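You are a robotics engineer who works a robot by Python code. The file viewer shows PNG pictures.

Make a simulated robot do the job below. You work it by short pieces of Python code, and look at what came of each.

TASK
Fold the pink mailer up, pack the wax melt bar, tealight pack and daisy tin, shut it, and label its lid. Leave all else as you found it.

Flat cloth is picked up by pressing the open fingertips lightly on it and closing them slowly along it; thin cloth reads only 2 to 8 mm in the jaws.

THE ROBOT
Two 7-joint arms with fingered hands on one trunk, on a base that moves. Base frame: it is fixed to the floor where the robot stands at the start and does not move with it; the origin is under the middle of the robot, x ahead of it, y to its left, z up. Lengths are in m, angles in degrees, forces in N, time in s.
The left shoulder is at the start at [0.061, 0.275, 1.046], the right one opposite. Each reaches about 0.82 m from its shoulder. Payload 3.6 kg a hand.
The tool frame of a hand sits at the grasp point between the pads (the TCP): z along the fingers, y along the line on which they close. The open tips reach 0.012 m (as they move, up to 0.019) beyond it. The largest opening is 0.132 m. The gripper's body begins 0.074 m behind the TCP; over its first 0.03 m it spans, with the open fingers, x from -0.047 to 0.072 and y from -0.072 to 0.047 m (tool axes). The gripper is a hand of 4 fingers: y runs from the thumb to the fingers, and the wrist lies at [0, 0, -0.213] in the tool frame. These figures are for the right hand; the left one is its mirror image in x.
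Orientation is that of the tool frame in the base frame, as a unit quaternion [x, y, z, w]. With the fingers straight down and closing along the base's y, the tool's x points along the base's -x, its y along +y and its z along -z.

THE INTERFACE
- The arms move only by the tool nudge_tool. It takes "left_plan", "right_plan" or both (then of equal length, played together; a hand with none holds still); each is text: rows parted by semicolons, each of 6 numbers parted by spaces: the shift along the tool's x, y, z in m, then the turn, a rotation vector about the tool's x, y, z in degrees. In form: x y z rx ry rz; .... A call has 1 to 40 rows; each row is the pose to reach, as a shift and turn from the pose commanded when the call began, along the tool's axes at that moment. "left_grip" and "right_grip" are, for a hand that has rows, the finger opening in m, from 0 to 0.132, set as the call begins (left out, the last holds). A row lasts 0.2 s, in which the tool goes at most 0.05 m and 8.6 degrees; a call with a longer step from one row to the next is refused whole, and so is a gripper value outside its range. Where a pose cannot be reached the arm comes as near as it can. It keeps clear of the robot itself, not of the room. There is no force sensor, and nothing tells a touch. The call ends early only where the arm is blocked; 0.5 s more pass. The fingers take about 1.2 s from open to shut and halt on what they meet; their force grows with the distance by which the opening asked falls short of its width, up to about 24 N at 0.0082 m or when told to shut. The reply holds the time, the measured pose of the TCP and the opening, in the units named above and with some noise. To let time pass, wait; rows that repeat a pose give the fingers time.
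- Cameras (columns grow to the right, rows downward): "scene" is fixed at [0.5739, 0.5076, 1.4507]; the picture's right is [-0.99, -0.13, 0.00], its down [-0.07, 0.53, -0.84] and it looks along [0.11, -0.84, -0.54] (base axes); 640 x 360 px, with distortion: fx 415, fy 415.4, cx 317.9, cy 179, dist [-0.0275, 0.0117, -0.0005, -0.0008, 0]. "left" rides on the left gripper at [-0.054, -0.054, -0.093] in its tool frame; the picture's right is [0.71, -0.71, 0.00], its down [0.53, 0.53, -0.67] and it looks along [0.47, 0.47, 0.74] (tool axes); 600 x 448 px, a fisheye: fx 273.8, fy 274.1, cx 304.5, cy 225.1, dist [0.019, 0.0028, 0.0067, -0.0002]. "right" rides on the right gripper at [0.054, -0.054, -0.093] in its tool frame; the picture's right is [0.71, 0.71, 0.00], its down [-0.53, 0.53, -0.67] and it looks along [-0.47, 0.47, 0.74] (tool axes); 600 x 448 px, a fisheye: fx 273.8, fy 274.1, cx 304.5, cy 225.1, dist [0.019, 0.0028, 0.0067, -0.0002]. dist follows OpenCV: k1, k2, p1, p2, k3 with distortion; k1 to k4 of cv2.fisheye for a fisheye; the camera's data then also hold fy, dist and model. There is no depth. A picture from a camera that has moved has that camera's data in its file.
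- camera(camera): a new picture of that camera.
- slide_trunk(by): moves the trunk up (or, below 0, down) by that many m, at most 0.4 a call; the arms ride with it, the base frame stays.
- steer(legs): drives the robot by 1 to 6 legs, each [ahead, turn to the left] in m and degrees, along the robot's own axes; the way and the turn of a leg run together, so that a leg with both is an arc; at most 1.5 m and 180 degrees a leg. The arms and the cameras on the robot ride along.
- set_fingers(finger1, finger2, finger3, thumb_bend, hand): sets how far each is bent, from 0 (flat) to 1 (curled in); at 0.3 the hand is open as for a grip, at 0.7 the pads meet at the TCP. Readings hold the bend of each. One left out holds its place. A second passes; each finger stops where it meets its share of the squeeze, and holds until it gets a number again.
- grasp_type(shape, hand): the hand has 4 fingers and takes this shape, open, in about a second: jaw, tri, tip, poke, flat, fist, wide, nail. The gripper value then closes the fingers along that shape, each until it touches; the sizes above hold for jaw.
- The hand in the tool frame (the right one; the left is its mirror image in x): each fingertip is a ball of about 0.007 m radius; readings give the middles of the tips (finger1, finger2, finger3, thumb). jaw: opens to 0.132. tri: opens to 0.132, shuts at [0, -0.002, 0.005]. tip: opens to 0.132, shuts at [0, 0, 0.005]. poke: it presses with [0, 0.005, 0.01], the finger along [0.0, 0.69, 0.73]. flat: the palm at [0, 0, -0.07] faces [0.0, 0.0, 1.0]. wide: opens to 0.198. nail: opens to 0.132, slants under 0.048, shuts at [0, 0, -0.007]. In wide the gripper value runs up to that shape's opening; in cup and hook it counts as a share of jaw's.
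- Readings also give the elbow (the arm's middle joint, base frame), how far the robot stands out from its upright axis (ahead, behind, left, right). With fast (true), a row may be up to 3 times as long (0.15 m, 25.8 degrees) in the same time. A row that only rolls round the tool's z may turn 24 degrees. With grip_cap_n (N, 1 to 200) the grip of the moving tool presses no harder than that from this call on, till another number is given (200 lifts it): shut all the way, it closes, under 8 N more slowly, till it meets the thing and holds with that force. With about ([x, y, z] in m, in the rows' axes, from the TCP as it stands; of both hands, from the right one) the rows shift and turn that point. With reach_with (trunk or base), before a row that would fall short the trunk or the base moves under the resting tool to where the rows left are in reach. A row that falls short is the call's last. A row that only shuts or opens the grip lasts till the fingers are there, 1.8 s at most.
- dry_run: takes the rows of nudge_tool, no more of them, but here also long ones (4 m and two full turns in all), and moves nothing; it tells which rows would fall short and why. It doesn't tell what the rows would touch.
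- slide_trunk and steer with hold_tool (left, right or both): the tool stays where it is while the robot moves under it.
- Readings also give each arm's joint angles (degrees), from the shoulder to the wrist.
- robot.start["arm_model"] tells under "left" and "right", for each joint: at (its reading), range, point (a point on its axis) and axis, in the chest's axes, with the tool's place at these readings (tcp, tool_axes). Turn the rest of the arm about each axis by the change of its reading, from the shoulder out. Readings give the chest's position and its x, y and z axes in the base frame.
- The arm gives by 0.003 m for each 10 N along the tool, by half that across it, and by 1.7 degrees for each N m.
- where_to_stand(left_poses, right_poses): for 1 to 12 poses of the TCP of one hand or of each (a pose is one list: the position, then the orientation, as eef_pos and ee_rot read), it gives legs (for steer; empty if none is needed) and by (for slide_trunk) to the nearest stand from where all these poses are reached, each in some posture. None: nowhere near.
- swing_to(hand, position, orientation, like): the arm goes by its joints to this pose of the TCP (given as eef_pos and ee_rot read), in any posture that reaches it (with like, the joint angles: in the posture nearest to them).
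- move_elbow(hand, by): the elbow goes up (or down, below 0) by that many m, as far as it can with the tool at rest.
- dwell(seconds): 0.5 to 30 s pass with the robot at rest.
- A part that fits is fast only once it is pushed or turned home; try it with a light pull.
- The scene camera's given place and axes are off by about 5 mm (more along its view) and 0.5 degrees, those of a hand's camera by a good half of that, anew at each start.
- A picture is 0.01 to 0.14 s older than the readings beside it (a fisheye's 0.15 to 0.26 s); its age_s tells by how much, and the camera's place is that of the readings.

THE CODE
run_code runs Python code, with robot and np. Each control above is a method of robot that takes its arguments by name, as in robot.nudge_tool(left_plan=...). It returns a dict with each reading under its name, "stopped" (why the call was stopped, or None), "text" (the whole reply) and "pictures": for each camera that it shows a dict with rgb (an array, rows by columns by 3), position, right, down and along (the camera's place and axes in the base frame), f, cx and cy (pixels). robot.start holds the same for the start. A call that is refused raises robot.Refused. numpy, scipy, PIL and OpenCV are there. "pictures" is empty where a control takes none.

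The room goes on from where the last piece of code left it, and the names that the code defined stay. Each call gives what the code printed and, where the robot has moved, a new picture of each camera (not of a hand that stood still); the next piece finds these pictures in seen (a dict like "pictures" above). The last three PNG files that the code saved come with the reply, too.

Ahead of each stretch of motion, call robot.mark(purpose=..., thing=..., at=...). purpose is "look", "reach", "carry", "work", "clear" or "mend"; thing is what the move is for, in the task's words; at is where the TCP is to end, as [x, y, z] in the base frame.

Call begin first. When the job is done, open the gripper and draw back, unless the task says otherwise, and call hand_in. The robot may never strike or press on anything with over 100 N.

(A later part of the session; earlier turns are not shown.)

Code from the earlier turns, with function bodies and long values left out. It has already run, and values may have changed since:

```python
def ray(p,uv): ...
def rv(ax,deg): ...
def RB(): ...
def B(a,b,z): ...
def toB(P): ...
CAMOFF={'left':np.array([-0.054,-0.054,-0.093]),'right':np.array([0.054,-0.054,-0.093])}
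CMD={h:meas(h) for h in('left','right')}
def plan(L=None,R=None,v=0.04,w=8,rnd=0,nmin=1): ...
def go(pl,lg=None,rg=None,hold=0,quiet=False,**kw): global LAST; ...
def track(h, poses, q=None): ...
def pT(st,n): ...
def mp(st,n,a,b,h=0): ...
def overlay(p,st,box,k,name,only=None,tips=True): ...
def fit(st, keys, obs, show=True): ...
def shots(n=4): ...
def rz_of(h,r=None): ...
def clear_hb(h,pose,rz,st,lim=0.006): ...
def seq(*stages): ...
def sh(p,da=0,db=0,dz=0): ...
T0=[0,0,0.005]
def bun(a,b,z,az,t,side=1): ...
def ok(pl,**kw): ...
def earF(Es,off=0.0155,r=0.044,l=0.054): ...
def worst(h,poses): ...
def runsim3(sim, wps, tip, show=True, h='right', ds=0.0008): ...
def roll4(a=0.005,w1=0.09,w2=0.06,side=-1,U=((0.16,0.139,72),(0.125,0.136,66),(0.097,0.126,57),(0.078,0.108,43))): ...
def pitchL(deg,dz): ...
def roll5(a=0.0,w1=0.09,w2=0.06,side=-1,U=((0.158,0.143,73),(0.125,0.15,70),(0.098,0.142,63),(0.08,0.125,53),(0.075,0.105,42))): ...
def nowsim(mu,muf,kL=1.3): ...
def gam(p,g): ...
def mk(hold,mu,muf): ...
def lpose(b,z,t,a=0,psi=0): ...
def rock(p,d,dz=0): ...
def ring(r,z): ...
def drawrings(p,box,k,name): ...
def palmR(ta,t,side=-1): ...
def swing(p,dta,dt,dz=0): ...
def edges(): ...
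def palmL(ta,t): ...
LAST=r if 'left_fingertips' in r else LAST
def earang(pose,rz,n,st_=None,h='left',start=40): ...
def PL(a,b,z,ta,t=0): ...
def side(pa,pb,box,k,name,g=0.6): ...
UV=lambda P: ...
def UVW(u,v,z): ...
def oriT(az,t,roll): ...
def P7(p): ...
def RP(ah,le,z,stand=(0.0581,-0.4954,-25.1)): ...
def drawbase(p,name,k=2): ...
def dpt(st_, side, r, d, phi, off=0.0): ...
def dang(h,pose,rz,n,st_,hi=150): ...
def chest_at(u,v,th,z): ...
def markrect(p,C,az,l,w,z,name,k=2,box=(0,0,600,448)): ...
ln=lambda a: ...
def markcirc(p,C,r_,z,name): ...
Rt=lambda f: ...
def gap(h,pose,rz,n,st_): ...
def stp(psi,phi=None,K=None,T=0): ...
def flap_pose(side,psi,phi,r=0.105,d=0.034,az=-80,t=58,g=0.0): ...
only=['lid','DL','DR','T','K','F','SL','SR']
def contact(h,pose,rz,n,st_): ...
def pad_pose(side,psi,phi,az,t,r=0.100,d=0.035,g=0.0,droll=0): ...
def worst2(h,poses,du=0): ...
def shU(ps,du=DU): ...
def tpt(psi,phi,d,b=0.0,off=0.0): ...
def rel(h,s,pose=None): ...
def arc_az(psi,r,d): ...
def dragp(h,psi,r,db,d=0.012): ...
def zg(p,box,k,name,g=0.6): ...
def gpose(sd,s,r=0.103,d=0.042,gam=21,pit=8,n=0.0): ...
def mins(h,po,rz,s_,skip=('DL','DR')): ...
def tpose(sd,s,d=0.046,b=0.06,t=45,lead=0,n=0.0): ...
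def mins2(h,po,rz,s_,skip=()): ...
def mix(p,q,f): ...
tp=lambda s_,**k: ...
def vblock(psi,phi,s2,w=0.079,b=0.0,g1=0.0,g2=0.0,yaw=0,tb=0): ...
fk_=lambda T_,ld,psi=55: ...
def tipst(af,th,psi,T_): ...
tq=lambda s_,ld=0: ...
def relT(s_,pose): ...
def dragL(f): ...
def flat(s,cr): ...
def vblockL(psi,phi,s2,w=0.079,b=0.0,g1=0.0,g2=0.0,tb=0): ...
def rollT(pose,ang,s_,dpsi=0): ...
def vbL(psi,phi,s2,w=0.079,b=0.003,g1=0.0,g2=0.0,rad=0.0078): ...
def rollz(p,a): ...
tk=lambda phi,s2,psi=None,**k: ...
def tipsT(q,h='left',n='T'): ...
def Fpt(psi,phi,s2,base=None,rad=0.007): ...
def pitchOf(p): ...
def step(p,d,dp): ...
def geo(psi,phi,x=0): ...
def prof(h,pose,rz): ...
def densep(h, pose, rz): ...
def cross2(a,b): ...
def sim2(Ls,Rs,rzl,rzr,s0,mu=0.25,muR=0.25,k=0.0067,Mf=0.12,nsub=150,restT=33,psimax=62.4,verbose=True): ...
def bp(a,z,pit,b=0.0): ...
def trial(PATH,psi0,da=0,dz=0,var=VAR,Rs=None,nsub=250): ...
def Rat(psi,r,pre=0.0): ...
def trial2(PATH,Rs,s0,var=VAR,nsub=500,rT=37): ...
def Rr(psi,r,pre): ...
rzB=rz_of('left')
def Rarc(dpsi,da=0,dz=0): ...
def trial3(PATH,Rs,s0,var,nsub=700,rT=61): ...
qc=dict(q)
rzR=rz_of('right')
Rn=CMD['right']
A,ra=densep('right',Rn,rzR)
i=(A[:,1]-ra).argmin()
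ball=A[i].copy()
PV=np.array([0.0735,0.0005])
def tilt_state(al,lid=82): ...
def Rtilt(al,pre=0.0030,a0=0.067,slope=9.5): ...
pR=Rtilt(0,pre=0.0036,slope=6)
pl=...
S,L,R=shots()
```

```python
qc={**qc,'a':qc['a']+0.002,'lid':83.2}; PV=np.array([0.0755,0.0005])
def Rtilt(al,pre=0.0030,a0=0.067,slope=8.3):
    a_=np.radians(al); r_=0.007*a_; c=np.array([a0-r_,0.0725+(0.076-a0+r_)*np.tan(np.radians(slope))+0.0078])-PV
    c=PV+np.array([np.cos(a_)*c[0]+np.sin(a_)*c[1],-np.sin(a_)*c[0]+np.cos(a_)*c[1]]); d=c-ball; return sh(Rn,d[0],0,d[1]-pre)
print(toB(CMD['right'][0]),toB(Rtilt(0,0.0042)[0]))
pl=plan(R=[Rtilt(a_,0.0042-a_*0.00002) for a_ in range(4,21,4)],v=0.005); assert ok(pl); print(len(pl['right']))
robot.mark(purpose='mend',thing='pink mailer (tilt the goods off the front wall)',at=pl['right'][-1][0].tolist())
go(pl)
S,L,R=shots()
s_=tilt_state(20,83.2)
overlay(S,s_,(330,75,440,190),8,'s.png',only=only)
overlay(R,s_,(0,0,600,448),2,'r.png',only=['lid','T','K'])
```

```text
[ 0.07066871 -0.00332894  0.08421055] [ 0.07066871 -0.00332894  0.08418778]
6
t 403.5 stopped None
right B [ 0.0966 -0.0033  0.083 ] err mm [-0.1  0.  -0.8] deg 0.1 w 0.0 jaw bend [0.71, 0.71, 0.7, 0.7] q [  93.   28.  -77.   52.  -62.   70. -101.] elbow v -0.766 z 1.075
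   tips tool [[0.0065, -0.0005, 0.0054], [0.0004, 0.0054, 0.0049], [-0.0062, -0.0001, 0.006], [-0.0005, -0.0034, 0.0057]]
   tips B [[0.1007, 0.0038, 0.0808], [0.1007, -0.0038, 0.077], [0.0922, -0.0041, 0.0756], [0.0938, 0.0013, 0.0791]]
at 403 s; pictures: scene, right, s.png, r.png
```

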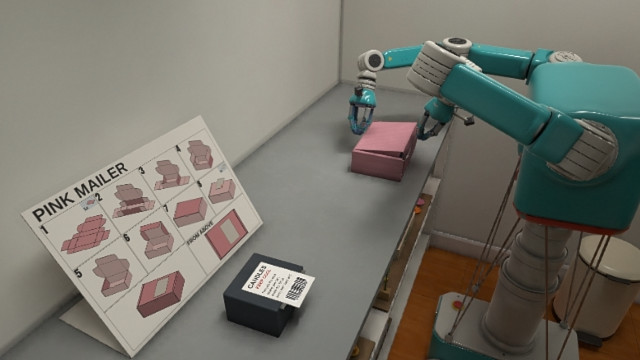

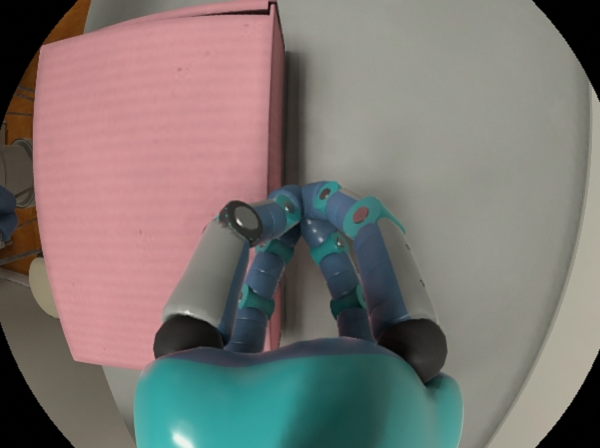

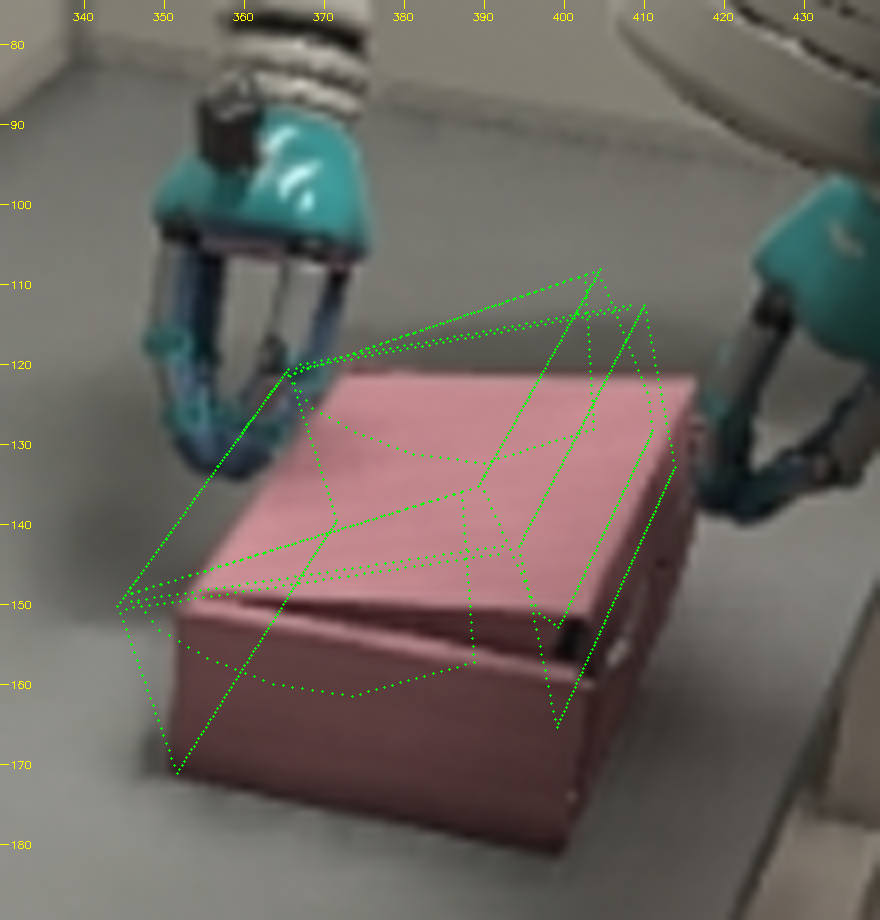

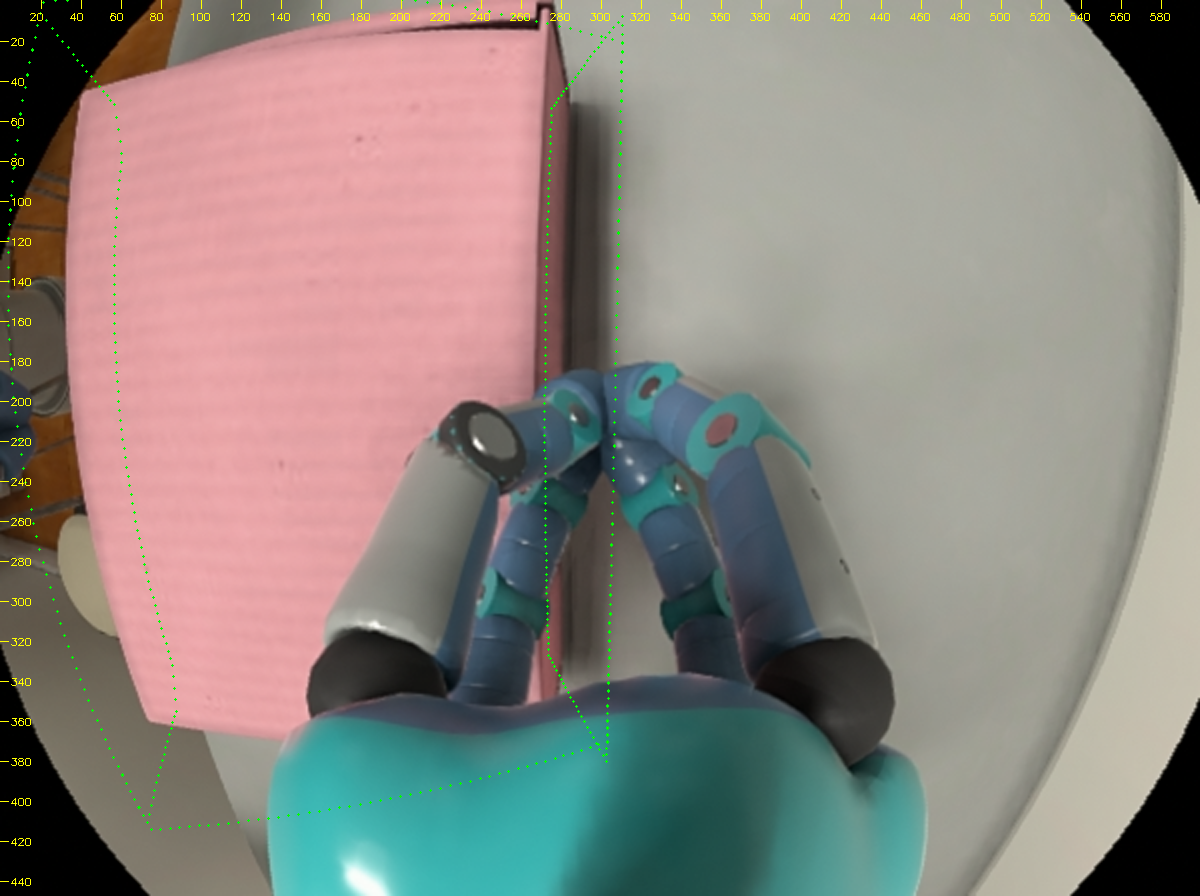

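```python
def sidep(h,a,z,bc,t=55,az=90):
    # bc: distance of the leading fingertip's middle from the box's middle plane
    sd=1 if h=='left' else -1
    if h=='right': Rm=bun(0,0,0,-az,t,-1)[1]
    else:
        Rm=RB()@rv([0,0,1],90-az)@rv([1,0,0],-t)@RB().T@bp(0,0,0)[1]
    tips=np.array(LAST[h+'_fingertips']); Tb=tips@(RB().T@Rm).T; o=np.argsort(sd*Tb[:,1])[:2]; c=Tb[o].mean(0); c[1]=Tb[o[0],1]
    return (B(a,qc['b']+sd*bc,z)-RB()@c,Rm)
for h in('left','right'):
    po=sidep(h,-0.045,0.042,0.124); print(h,(RB().T@po[1][:,2]).round(2),toB(po[0]+np.array(LAST[h+'_fingertips'])@po[1].T).round(4).tolist(),mins2(h,po,rz_of(h),qc),clear_hb(h,po,rz_of(h),qc,0.02)[-1])
def sidetilt(al,bc=0.1213,a=-0.045,z=0.042):
    a_=np.radians(al); c=np.array([a,z])-PV; c=PV+np.array([np.cos(a_)*c[0]+np.sin(a_)*c[1],-np.sin(a_)*c[0]+np.cos(a_)*c[1]])
    return sidep('left',c[0],c[1],bc),sidep('right',c[0],c[1],bc)
Lp,Rp=sidetilt(0,0.140)
def via(p0,p1,pts): 
    return [(B(*P)-mix(p0,p1,f)[1]@np.array(T0),mix(p0,p1,f)[1]) for f,P in pts]+[p1]
Lw=via(CMD['left'],Lp,[(0.35,(-0.112,0.07,0.10)),(0.65,(-0.10,0.135,0.085)),(0.85,(-0.068,0.152,0.058))])
Rw=via(CMD['right'],Rp,[(0.15,(0.095,-0.04,0.10)),(0.45,(0.065,-0.115,0.105)),(0.75,(0.01,-0.155,0.078))])
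pl=plan(L=Lw,R=Rw,v=0.03,w=8,rnd=1)
for l_,r_ in zip(pl['left'],pl['right']): print(toB(l_[0]).round(3),mins2('left',l_,rz_of('left'),qc)[:2],toB(r_[0]).round(3),mins2('right',r_,rz_of('right'),qc)[:2])
full={'left':pl['left']+[sidetilt(a_)[0] for a_ in range(0,51,5)],'right':pl['right']+[sidetilt(a_)[1] for a_ in range(0,51,5)]}
print(ok(full)); track('left',full['left']); track('right',full['right']); print(worst('right',full['right']))
```

```text
left [ 0.   -0.82 -0.57] [[-0.049, 0.1235, 0.0426], [-0.041, 0.1236, 0.0414], [-0.041, 0.1279, 0.0351], [-0.0468, 0.1272, 0.0377]] ['F-f1m 19', 'FL-f2d 2', 'DL-f2d 10', 'OL-f2d -2', 'SL-f1m 12', 'IL-f2d 6'] IL-thd 10
right [-0.    0.82 -0.57] [[-0.0415, -0.1245, 0.0433], [-0.0416, -0.1298, 0.0366], [-0.0502, -0.1293, 0.0353], [-0.0485, -0.1259, 0.0407]] ['FR-f1d 2', 'DR-f1d 10', 'OR-f1d -2', 'SR-f1m 12', 'IR-f1d 7'] IR-thd 8
[-0.109  0.023  0.105] [] [ 0.094 -0.03   0.096] ['K-f3d 12', 'lid-f3d 12']
[-0.111  0.046  0.105] [] [ 0.088 -0.057  0.104] ['K-f3d 16', 'lid-f3d 15']
[-0.112  0.07   0.103] [] [ 0.078 -0.085  0.107] ['K-f3d 18', 'lid-f3d 17']
[-0.109  0.094  0.099] [] [ 0.065 -0.11   0.106] ['K-f2d 20', 'lid-f3d 15']
[-0.104  0.117  0.093] ['F-f3d 16', 'FL-f3d 18'] [ 0.047 -0.13   0.099] ['KR-f3d 19', 'lid-thd 19']
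[-0.095  0.136  0.085] ['F-f2d 15', 'FL-f2d 16'] [ 0.025 -0.146  0.089] ['OR-f1d 18', 'SR-f1d 18']
[-0.08   0.148  0.072] ['FL-f2d 19', 'OL-f2d 16'] [ 0.002 -0.154  0.075] []
[-0.063  0.151  0.057] ['OL-f1d 18'] [-0.022 -0.153  0.059] ['OR-f1d 19']
[-0.045  0.147  0.042] ['FL-f2d 18', 'OL-f2d 14'] [-0.046 -0.148  0.042] ['FR-f1d 18', 'OR-f1d 14']
['left hand would fall short: row 9, 10, 11, 12, 13, 14, 15, 16, 17, 18, 19, 20 (row 9: joint 7 at its end (1 is at the shoulder); short by 0.019 m and 5.0 degrees; another posture of the arm reaches the last pose; with reach_with the robot looks for a place fro']
False
left end q [  51.   35.  -17.   91.  -88.   83. -171.] max err 0.0 9.0 elbow v min -0.171 end -0.058
right end q [  68.   57.  -54.   83.  -51.   65. -108.] max err 0.0 0.0 elbow v min -0.991 end -0.943
[-0.796, -0.828, -0.861, -0.891, -0.92, -0.946, -0.965, -0.979, -0.989, -0.982, -0.981, -0.98, -0.978, -0.975, -0.972, -0.968, -0.963, -0.958, -0.952, -0.945]
at 403 s; pictures: scene
```

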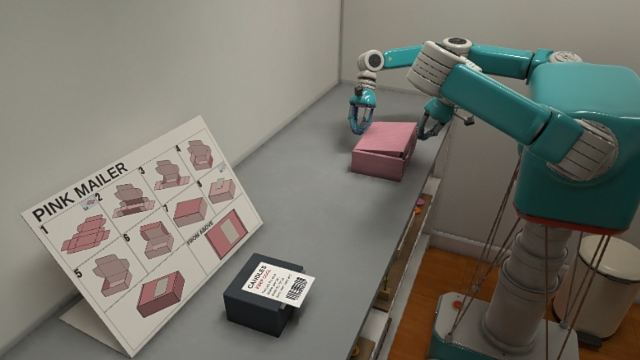

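```python
def sidep(h,a,z,bc,t=52,az=80):
    sd=1 if h=='left' else -1
    Rm=bun(0,0,0,-az,t,sd)[1]
    tips=np.array(LAST[h+'_fingertips']); Tb=tips@(RB().T@Rm).T; o=np.argsort(sd*Tb[:,1])[:2]; c=Tb[o].mean(0); c[1]=Tb[o[0],1]
    return (B(a,qc['b']+sd*bc,z)-RB()@c,Rm)
for h in('left','right'):
    po=sidep(h,-0.045,0.042,0.124); print(h,(RB().T@po[1][:,2]).round(2),'cam',toB(po[0]+po[1]@CAMOFF[h]).round(3),toB(po[0]+np.array(LAST[h+'_fingertips'])@po[1].T).round(4).tolist(),mins2(h,po,rz_of(h),qc))
Lp,Rp=sidetilt(0,0.140)
Lw=via(CMD['left'],Lp,[(0.35,(-0.112,0.07,0.10)),(0.65,(-0.10,0.135,0.085)),(0.85,(-0.068,0.152,0.058))])
Rw=via(CMD['right'],Rp,[(0.15,(0.095,-0.04,0.10)),(0.45,(0.065,-0.115,0.105)),(0.75,(0.01,-0.155,0.078))])
pl=plan(L=Lw,R=Rw,v=0.03,w=8,rnd=1)
for l_,r_ in zip(pl['left'],pl['right']): print(toB(l_[0]).round(3),mins2('left',l_,rz_of('left'),qc)[:2],toB(r_[0]).round(3),mins2('right',r_,rz_of('right'),qc)[:2])
full={'left':pl['left']+[sidetilt(a_)[0] for a_ in range(0,51,5)],'right':pl['right']+[sidetilt(a_)[1] for a_ in range(0,51,5)]}
print(ok(full)); track('left',full['left']); track('right',full['right']); print(min(worst('right',full['right'])))
```

```text
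left [ 0.14 -0.78 -0.62] cam [-0.052  0.155  0.16 ] [[-0.0418, 0.1235, 0.0428], [-0.0436, 0.1277, 0.0362], [-0.0511, 0.1263, 0.0361], [-0.0482, 0.1239, 0.0412]] ['F-thm 18', 'FL-f1d 2', 'DL-f1d 10', 'OL-f1d -2', 'SL-thm 11', 'IL-f1d 6']
right [ 0.14  0.78 -0.62] cam [-0.051 -0.157  0.16 ] [[-0.0414, -0.1245, 0.0432], [-0.0425, -0.13, 0.0369], [-0.0509, -0.1281, 0.0356], [-0.0486, -0.1248, 0.0408]] ['F-thm 19', 'FR-thd 2', 'DR-thd 10', 'OR-thd -2', 'SR-thm 12', 'IR-thd 7']
[-0.108  0.014  0.105] [] [ 0.096 -0.019  0.092] ['K-f3d 11', 'lid-f3d 11']
[-0.109  0.027  0.105] [] [ 0.095 -0.035  0.099] ['K-f3d 15', 'lid-f3d 15']
[-0.11   0.041  0.105] [] [ 0.091 -0.052  0.104] ['K-f3d 17', 'lid-f3d 17']
[-0.111  0.054  0.105] [] [ 0.085 -0.068  0.106] ['K-f3d 18', 'lid-f3d 17']
[-0.112  0.068  0.104] [] [ 0.078 -0.085  0.107] ['K-f3d 18', 'lid-f3d 17']
[-0.11   0.082  0.102] [] [ 0.072 -0.101  0.108] ['lid-f3d 17', 'DR-f3d 18']
[-0.108  0.097  0.099] [] [ 0.063 -0.116  0.107] ['lid-f3d 17', 'DR-f3d 18']
[-0.105  0.112  0.095] ['F-f2d 18', 'lid-f2m 20'] [ 0.052 -0.128  0.102] ['KR-f3d 20', 'lid-f3d 19']
[-0.102  0.126  0.091] ['F-f2d 16', 'FL-f2d 18'] [ 0.038 -0.138  0.096] ['OR-f3d 16', 'SR-f3d 16']
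[-0.096  0.137  0.086] ['F-f1d 17', 'FL-f1d 18'] [ 0.025 -0.148  0.089] ['OR-thd 19', 'SR-thd 19']
[-0.087  0.145  0.078] ['F-f1d 17', 'FL-f1d 17'] [ 0.011 -0.155  0.082] []
[-0.076  0.15   0.069] ['OL-f1d 18', 'SL-f1d 19'] [-0.003 -0.156  0.073] []
[-0.066  0.152  0.06 ] [] [-0.018 -0.153  0.063] []
[-0.057  0.15   0.051] ['OL-f1d 18'] [-0.032 -0.15   0.053] ['OR-f1d 17']
[-0.047  0.145  0.043] ['FL-f1d 18', 'OL-f1d 14'] [-0.047 -0.147  0.043] ['FR-thd 18', 'OR-thd 14']
True
left end q [ 75.  63. -65. 101. -63.  43. -82.] max err 0.0 0.0 elbow v min -0.195 end 0.020
right end q [ 70.  62. -58.  93. -57.  53. -95.] max err 0.0 0.0 elbow v min -1.002 end -0.960
-1.0
at 403 s; pictures: scene
```

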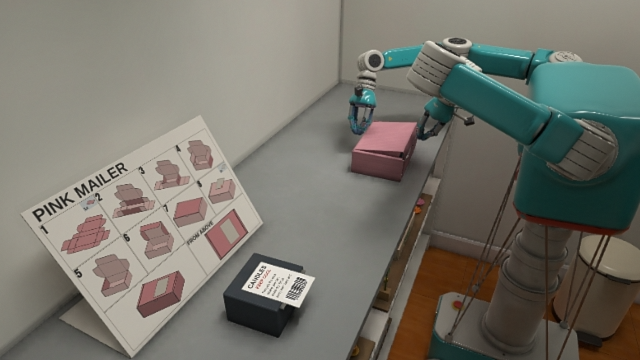

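```python
l1,r1=sidetilt(0,0.1210)
pl=seq(dict(L=Lw,R=Rw,v=0.035,w=8.3,rnd=1),dict(L=[l1],R=[r1],v=0.007)); assert ok(pl); print(len(pl['left']))
robot.mark(purpose='mend',thing='pink mailer (take it by its sides)',at=l1[0].tolist())
go(pl)
S,L,R=shots()
overlay(S,qc,(330,75,440,190),8,'s.png',only=only)
overlay(L,qc,(0,0,600,448),2,'l.png',only=['lid','OL','F'])
overlay(R,qc,(0,0,600,448),2,'r.png',only=['lid','OR','F'])
```

```text
18
t 407.3 stopped None
left B [-0.0461  0.1299  0.0427] err mm [ 1.2  3.4 -0.3] deg 0.5 w 0.0001 jaw bend [0.7, 0.7, 0.7, 0.7] q [ 72.  69. -79. 118. -76.  25. -73.] elbow v 0.041 z 1.056
   tips tool [[-0.006, 0.0002, 0.0055], [0.0003, 0.0051, 0.0061], [0.0057, -0.0003, 0.0062], [-0.0001, -0.0026, 0.0053]]
   tips B [[-0.0406, 0.124, 0.0425], [-0.0423, 0.1281, 0.0359], [-0.0498, 0.1267, 0.0359], [-0.0469, 0.1243, 0.0409]]
right B [-0.0454 -0.1314  0.0413] err mm [ 1.4 -3.4 -1.4] deg 0.2 w 0.0 jaw bend [0.7, 0.71, 0.7, 0.7] q [ 65.  71. -70. 110. -58.  36. -97.] elbow v -0.995 z 1.042
   tips tool [[0.0065, -0.0005, 0.0054], [0.0004, 0.0054, 0.0049], [-0.0062, -0.0001, 0.006], [-0.0004, -0.004, 0.0046]]
   tips B [[-0.04, -0.125, 0.0419], [-0.0411, -0.1305, 0.0355], [-0.0494, -0.1286, 0.0342], [-0.0476, -0.1257, 0.0405]]
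at 407 s; pictures: scene, right, left, s.png, l.png, r.png
```

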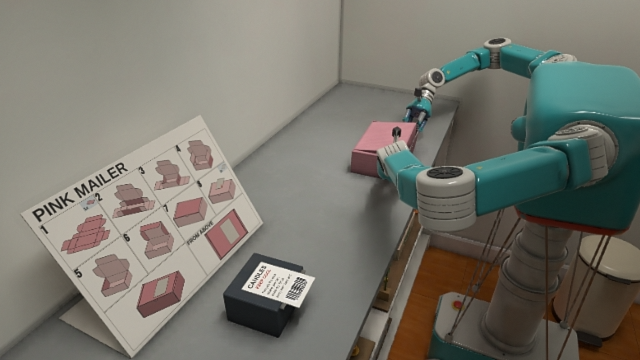

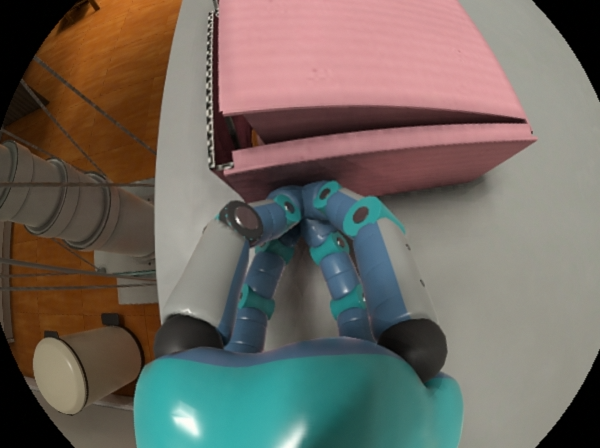

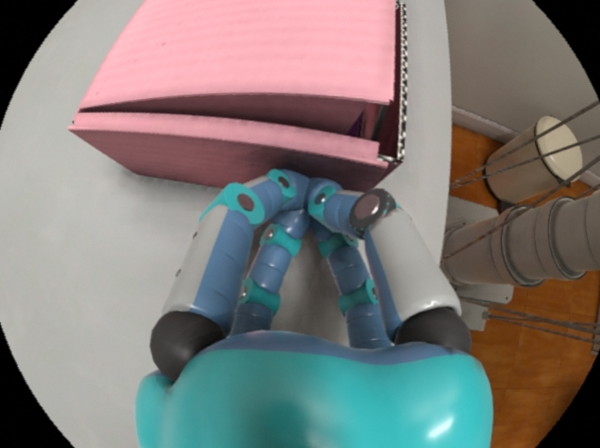

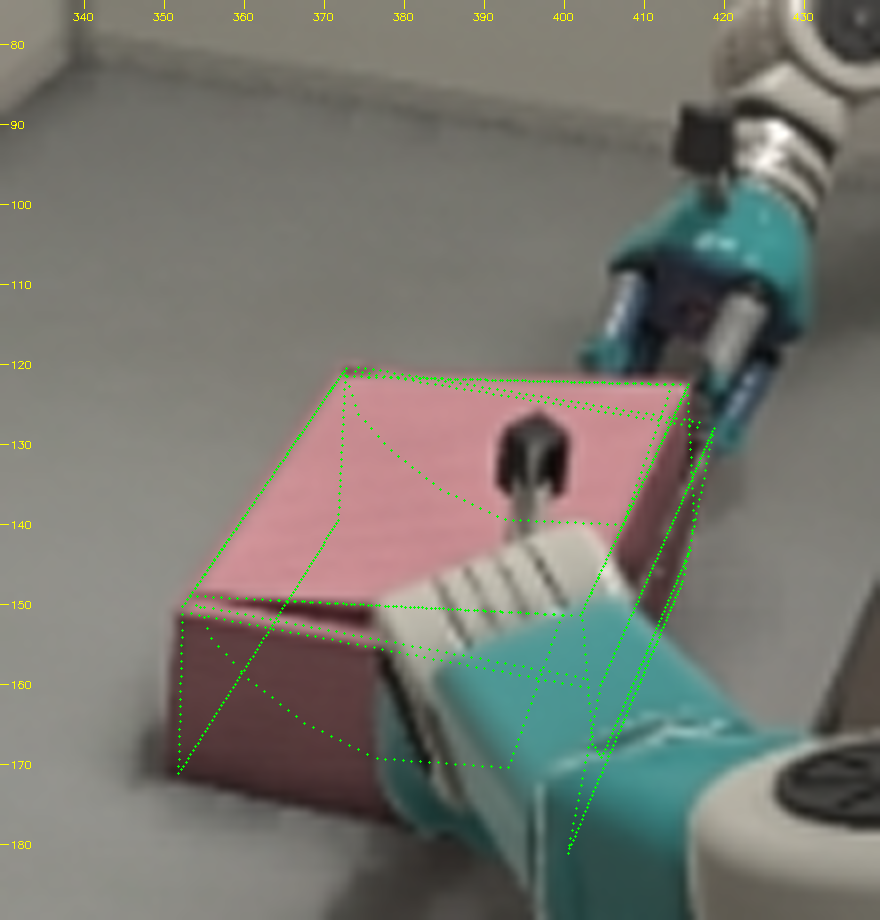

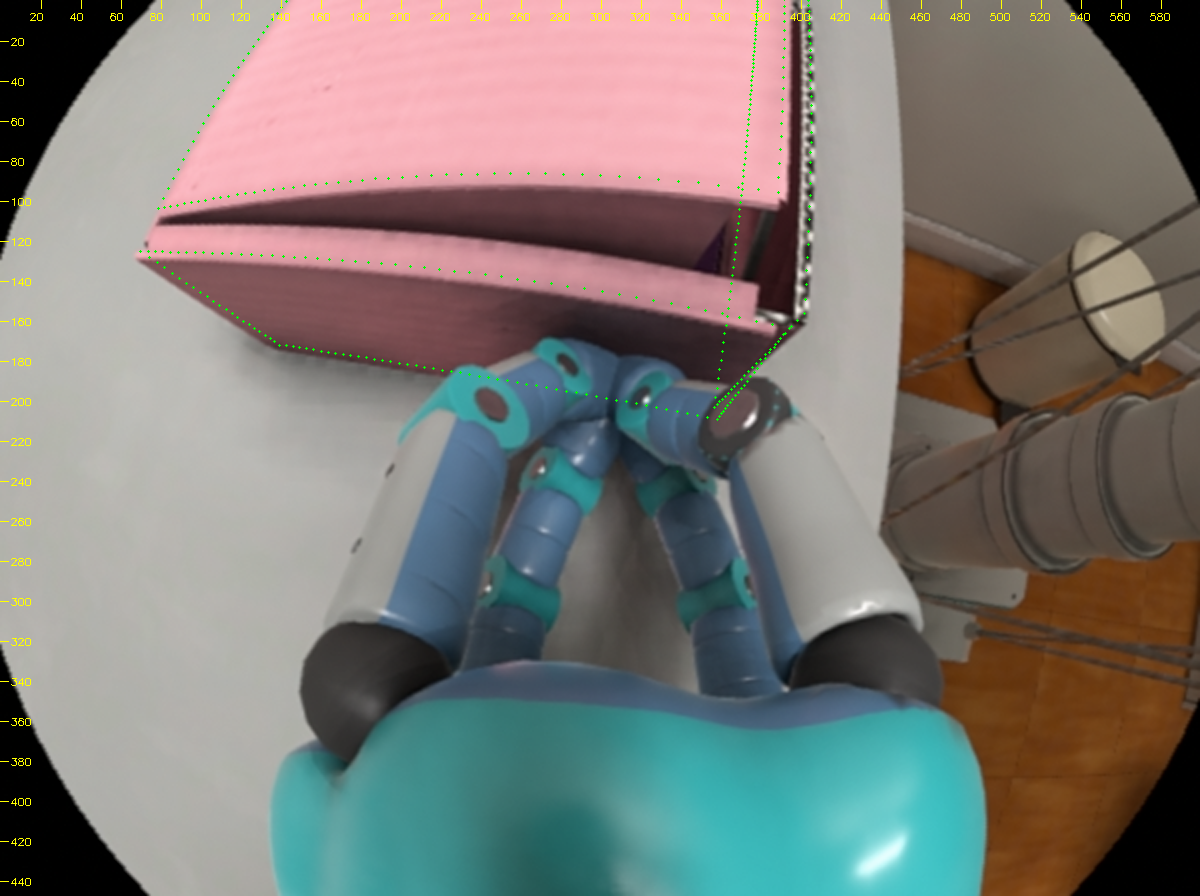

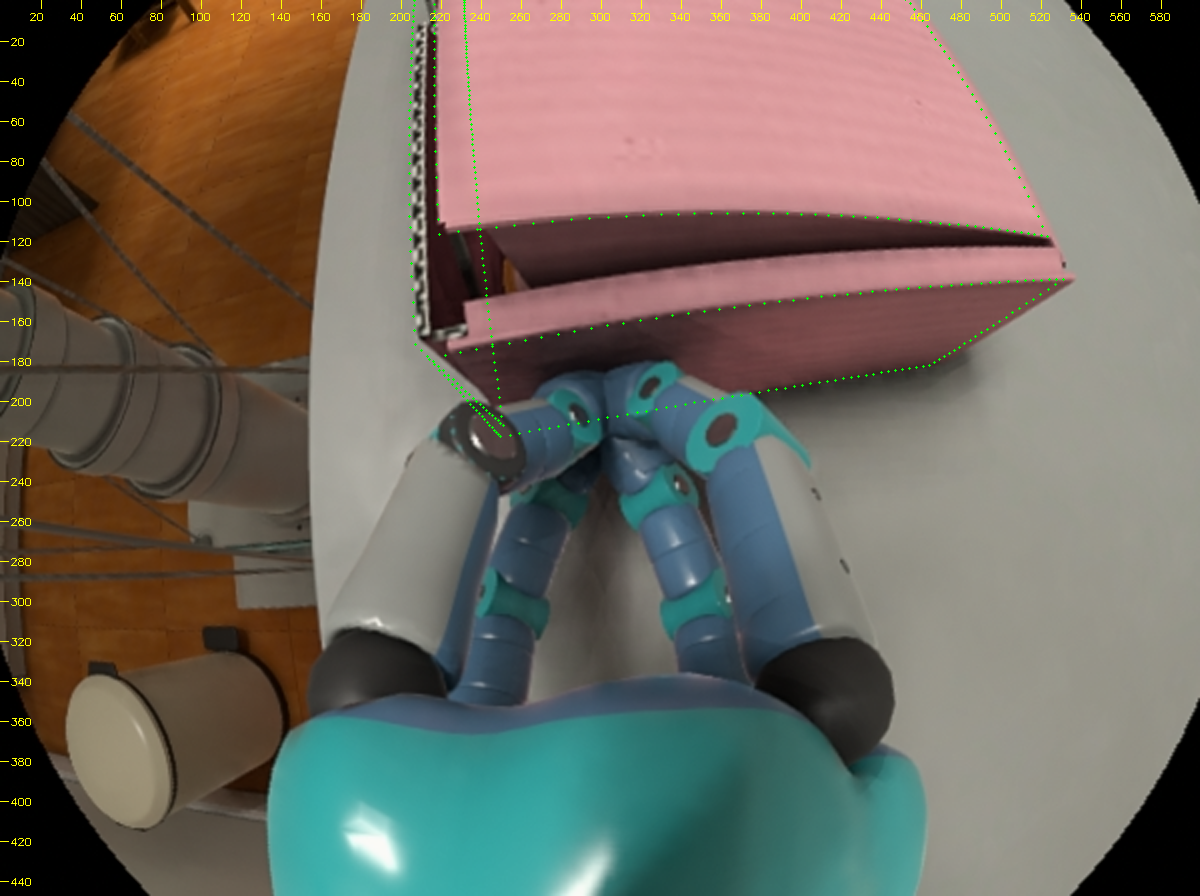

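```python
ts=[sidetilt(a_,0.1210) for a_ in(3,8,14,20,26,32,36)]
pl=plan(L=[t_[0] for t_ in ts],R=[t_[1] for t_ in ts],v=0.011); assert ok(pl); print(len(pl['left']))
robot.mark(purpose='mend',thing='pink mailer (tilt the goods off the front wall)',at=ts[-1][0][0].tolist())
go(pl)
S,L,R=shots()
s_=tilt_state(36,83.2)
overlay(S,s_,(320,70,440,190),8,'s.png',only=only)
zg(L,(200,0,520,240),4,'l.png'); zg(R,(100,0,420,240),4,'r.png')
```

```text
8
t 409.4 stopped None
left B [0.0017 0.1291 0.1052] err mm [ 1.7  2.6 -0.7] deg 0.6 w 0.0001 jaw bend [0.7, 0.7, 0.7, 0.7] q [ 76.  67. -71. 108. -64.  37. -79.] elbow v 0.034 z 1.070
   tips tool [[-0.006, 0.0002, 0.0055], [0.0003, 0.0051, 0.0061], [0.0057, -0.0003, 0.0062], [-0.0001, -0.0026, 0.0053]]
   tips B [[0.0073, 0.1232, 0.105], [0.0055, 0.1274, 0.0984], [-0.002, 0.1259, 0.0984], [0.0009, 0.1235, 0.1034]]
right B [ 0.0019 -0.1304  0.1042] err mm [ 1.2 -2.4 -0.8] deg 0.2 w 0.0 jaw bend [0.71, 0.71, 0.7, 0.7] q [ 72.  68. -66. 101. -53.  46. -96.] elbow v -0.976 z 1.061
   tips tool [[0.0065, -0.0005, 0.0054], [0.0004, 0.0054, 0.0049], [-0.0062, -0.0001, 0.006], [-0.0004, -0.004, 0.0046]]
   tips B [[0.0074, -0.1239, 0.1048], [0.0063, -0.1294, 0.0984], [-0.0021, -0.1276, 0.0971], [-0.0002, -0.1247, 0.1034]]
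at 409 s; pictures: scene, right, left, s.png, l.png, r.png
```

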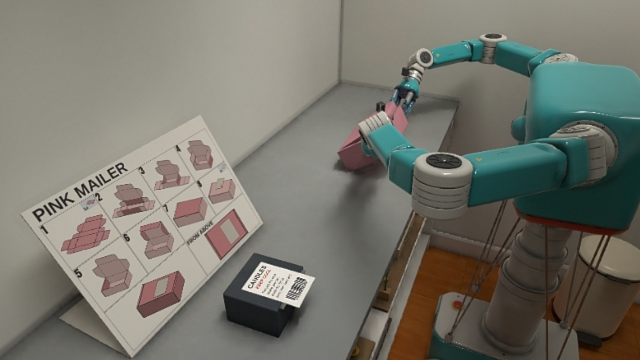

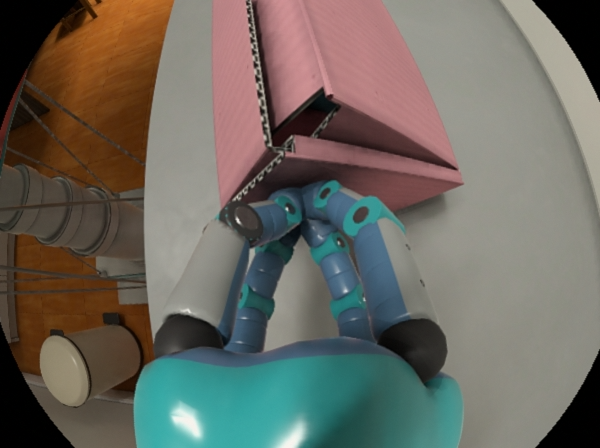

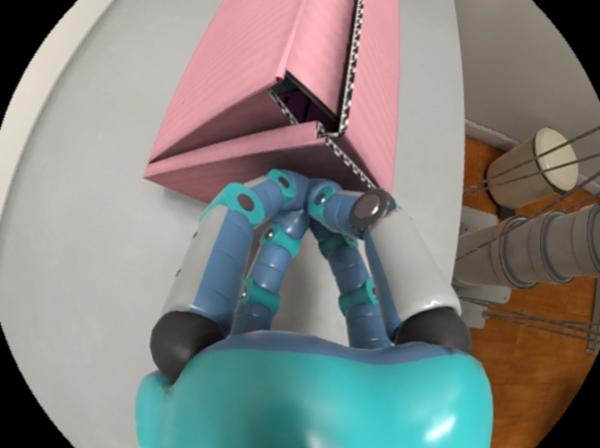

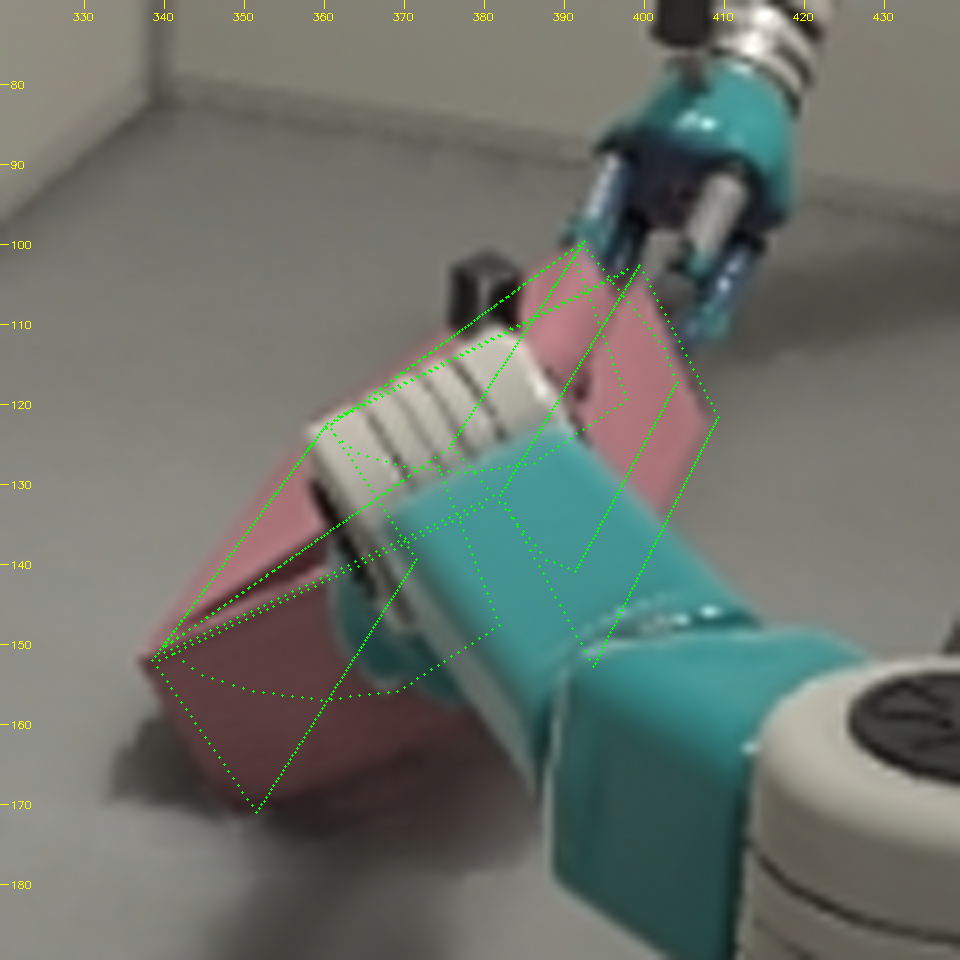

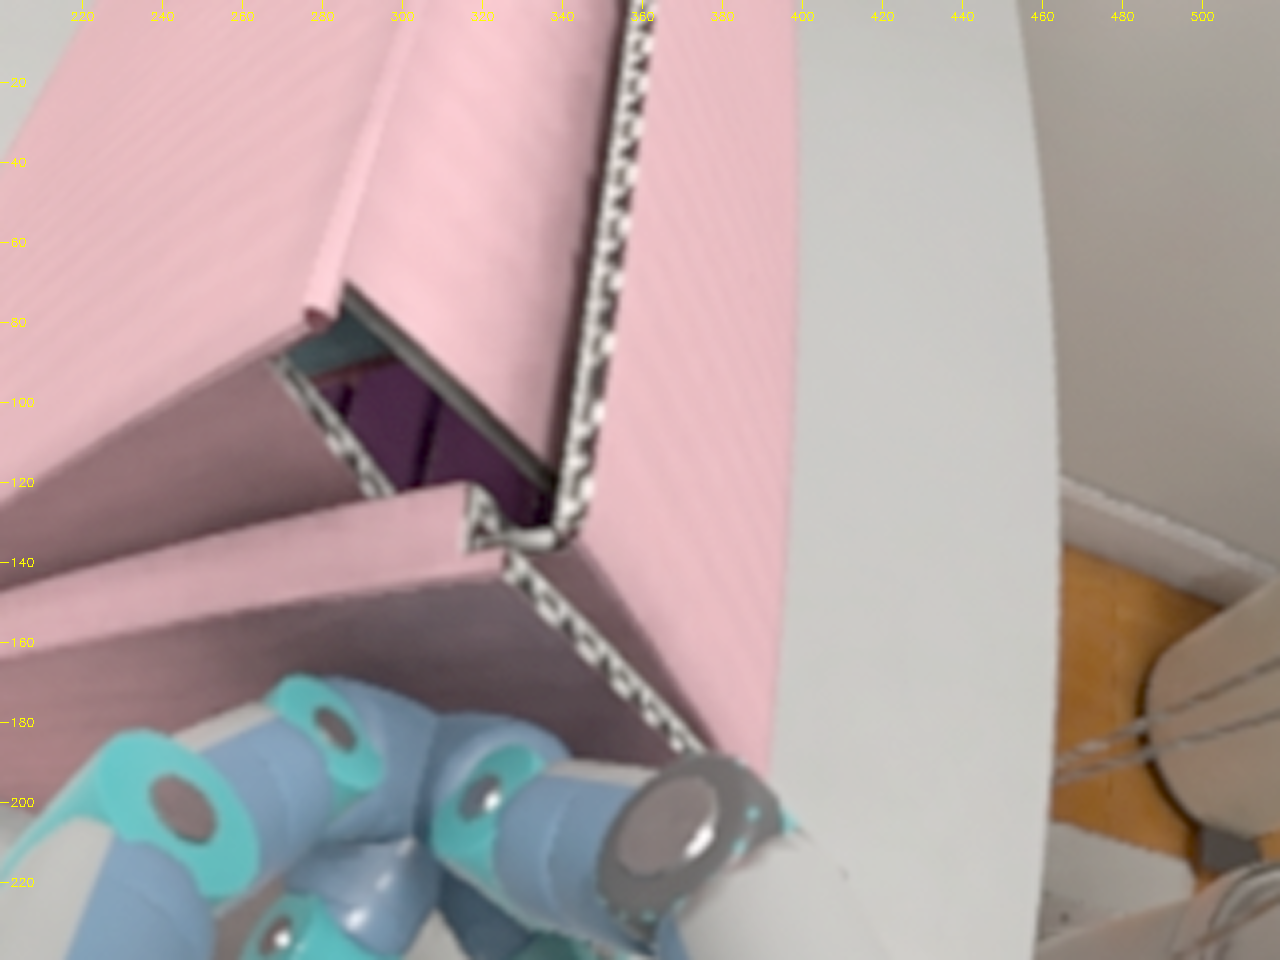

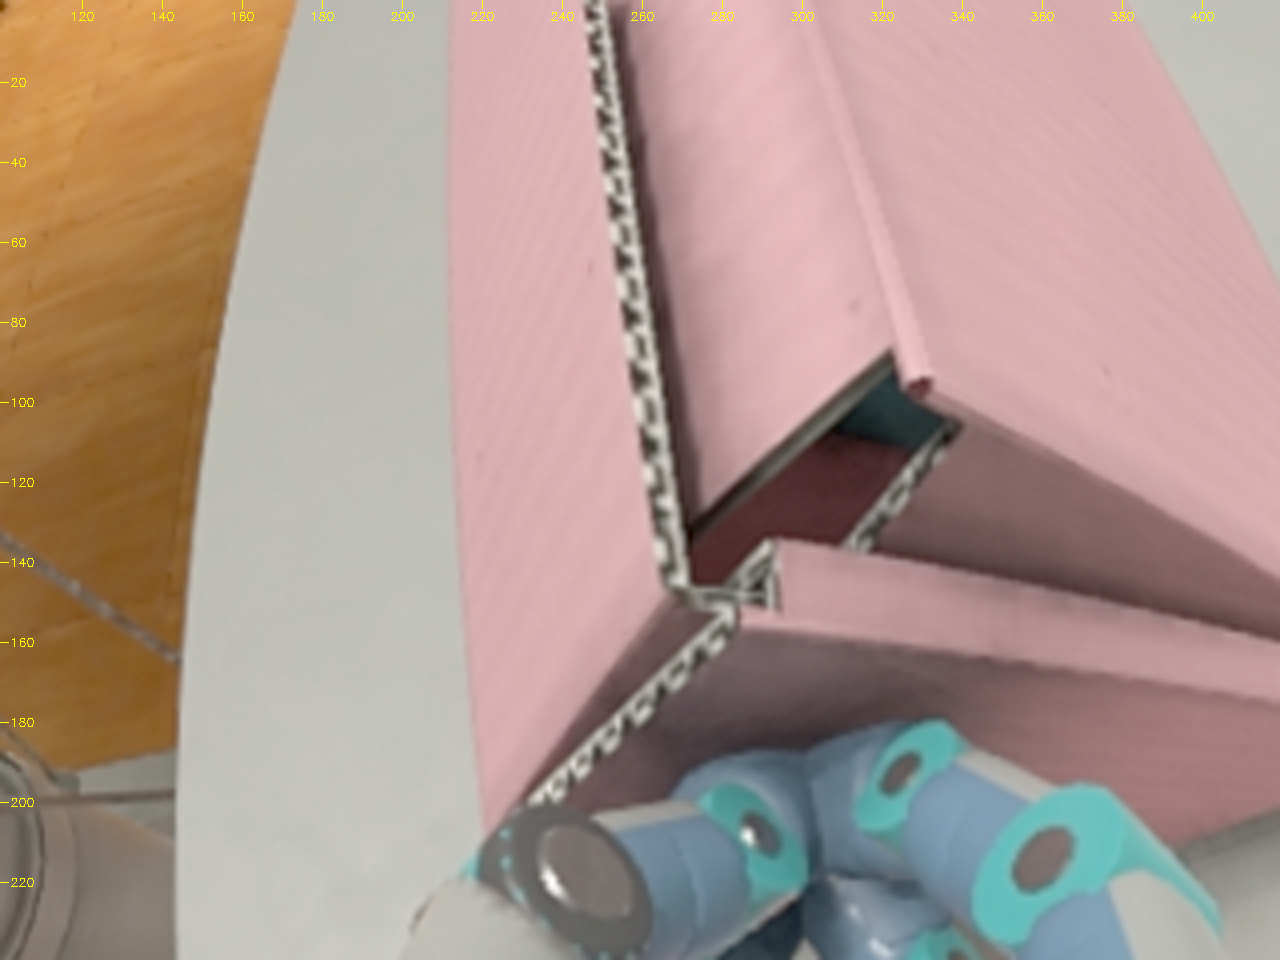

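```python
obs=[(L,'lid',0.2895,0.104,(278,79)),(L,'F',-0.1453,0.1128,(339,134)),(L,'OL',0.0755,0.1872,(144,179)),(L,'OL',-0.0755,0.1872,(326,139)),(R,'lid',0.2895,-0.104,(329,96)),(R,'F',-0.1453,-0.1128,(268,146)),(R,'OR',0.0755,-0.1872,(463,184)),(R,'OR',-0.0755,-0.1872,(283,154))]
s_=fit(tilt_state(36,83.2),['a','b','z','yaw','ry','lid'],obs)
def inbox(p,uv,zb,s_):
    R_,t=pT(s_,'base'); o=(toB(p['position'])-t)@R_; d=(ray(p,uv)[0]@RB())@R_; return (o+d*(zb-o[2])/d[2]).round(4)
for nm,p,uv,zb in(('groove',L,(286,98),0.014),('groove',L,(308,100),0.014),('groove',L,(303,120),0.014),('last',L,(333,124),0.014),('lastvis',L,(337,128),0.014),('tea foot',L,(296,89),0.001),('tea foot',L,(275,93),0.001),('tea foot R',R,(308,108),0.001),('tea foot R',R,(330,111),0.001),('floor R',R,(275,140),0.001)): print(nm,inbox(p,uv,zb,s_))
zg(L,(260,60,350,145),11,'l.png',g=0.45); zg(R,(260,75,350,160),11,'r.png',g=0.45)
```

```text
{'a': 0.0203, 'b': 0.0009, 'z': 0.0417, 'yaw': 0.1, 'ry': 33.9, 'lid': 83.4} res [1.8 3.3 2.6 4.  1.4 4.  2.8 3.3]
groove [0.0078 0.0353 0.014 ]
groove [-0.014   0.0431  0.014 ]
groove [-0.0136  0.0601  0.014 ]
last [-0.0379  0.0676  0.014 ]
lastvis [-0.0412  0.0711  0.014 ]
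tea foot [0.0127 0.0151 0.001 ]
tea foot [0.0366 0.0122 0.001 ]
tea foot R [ 0.0044 -0.0295  0.001 ]
tea foot R [ 0.0286 -0.0267  0.001 ]
floor R [-0.0318 -0.0653  0.001 ]
at 409 s; pictures: l.png, r.png
```

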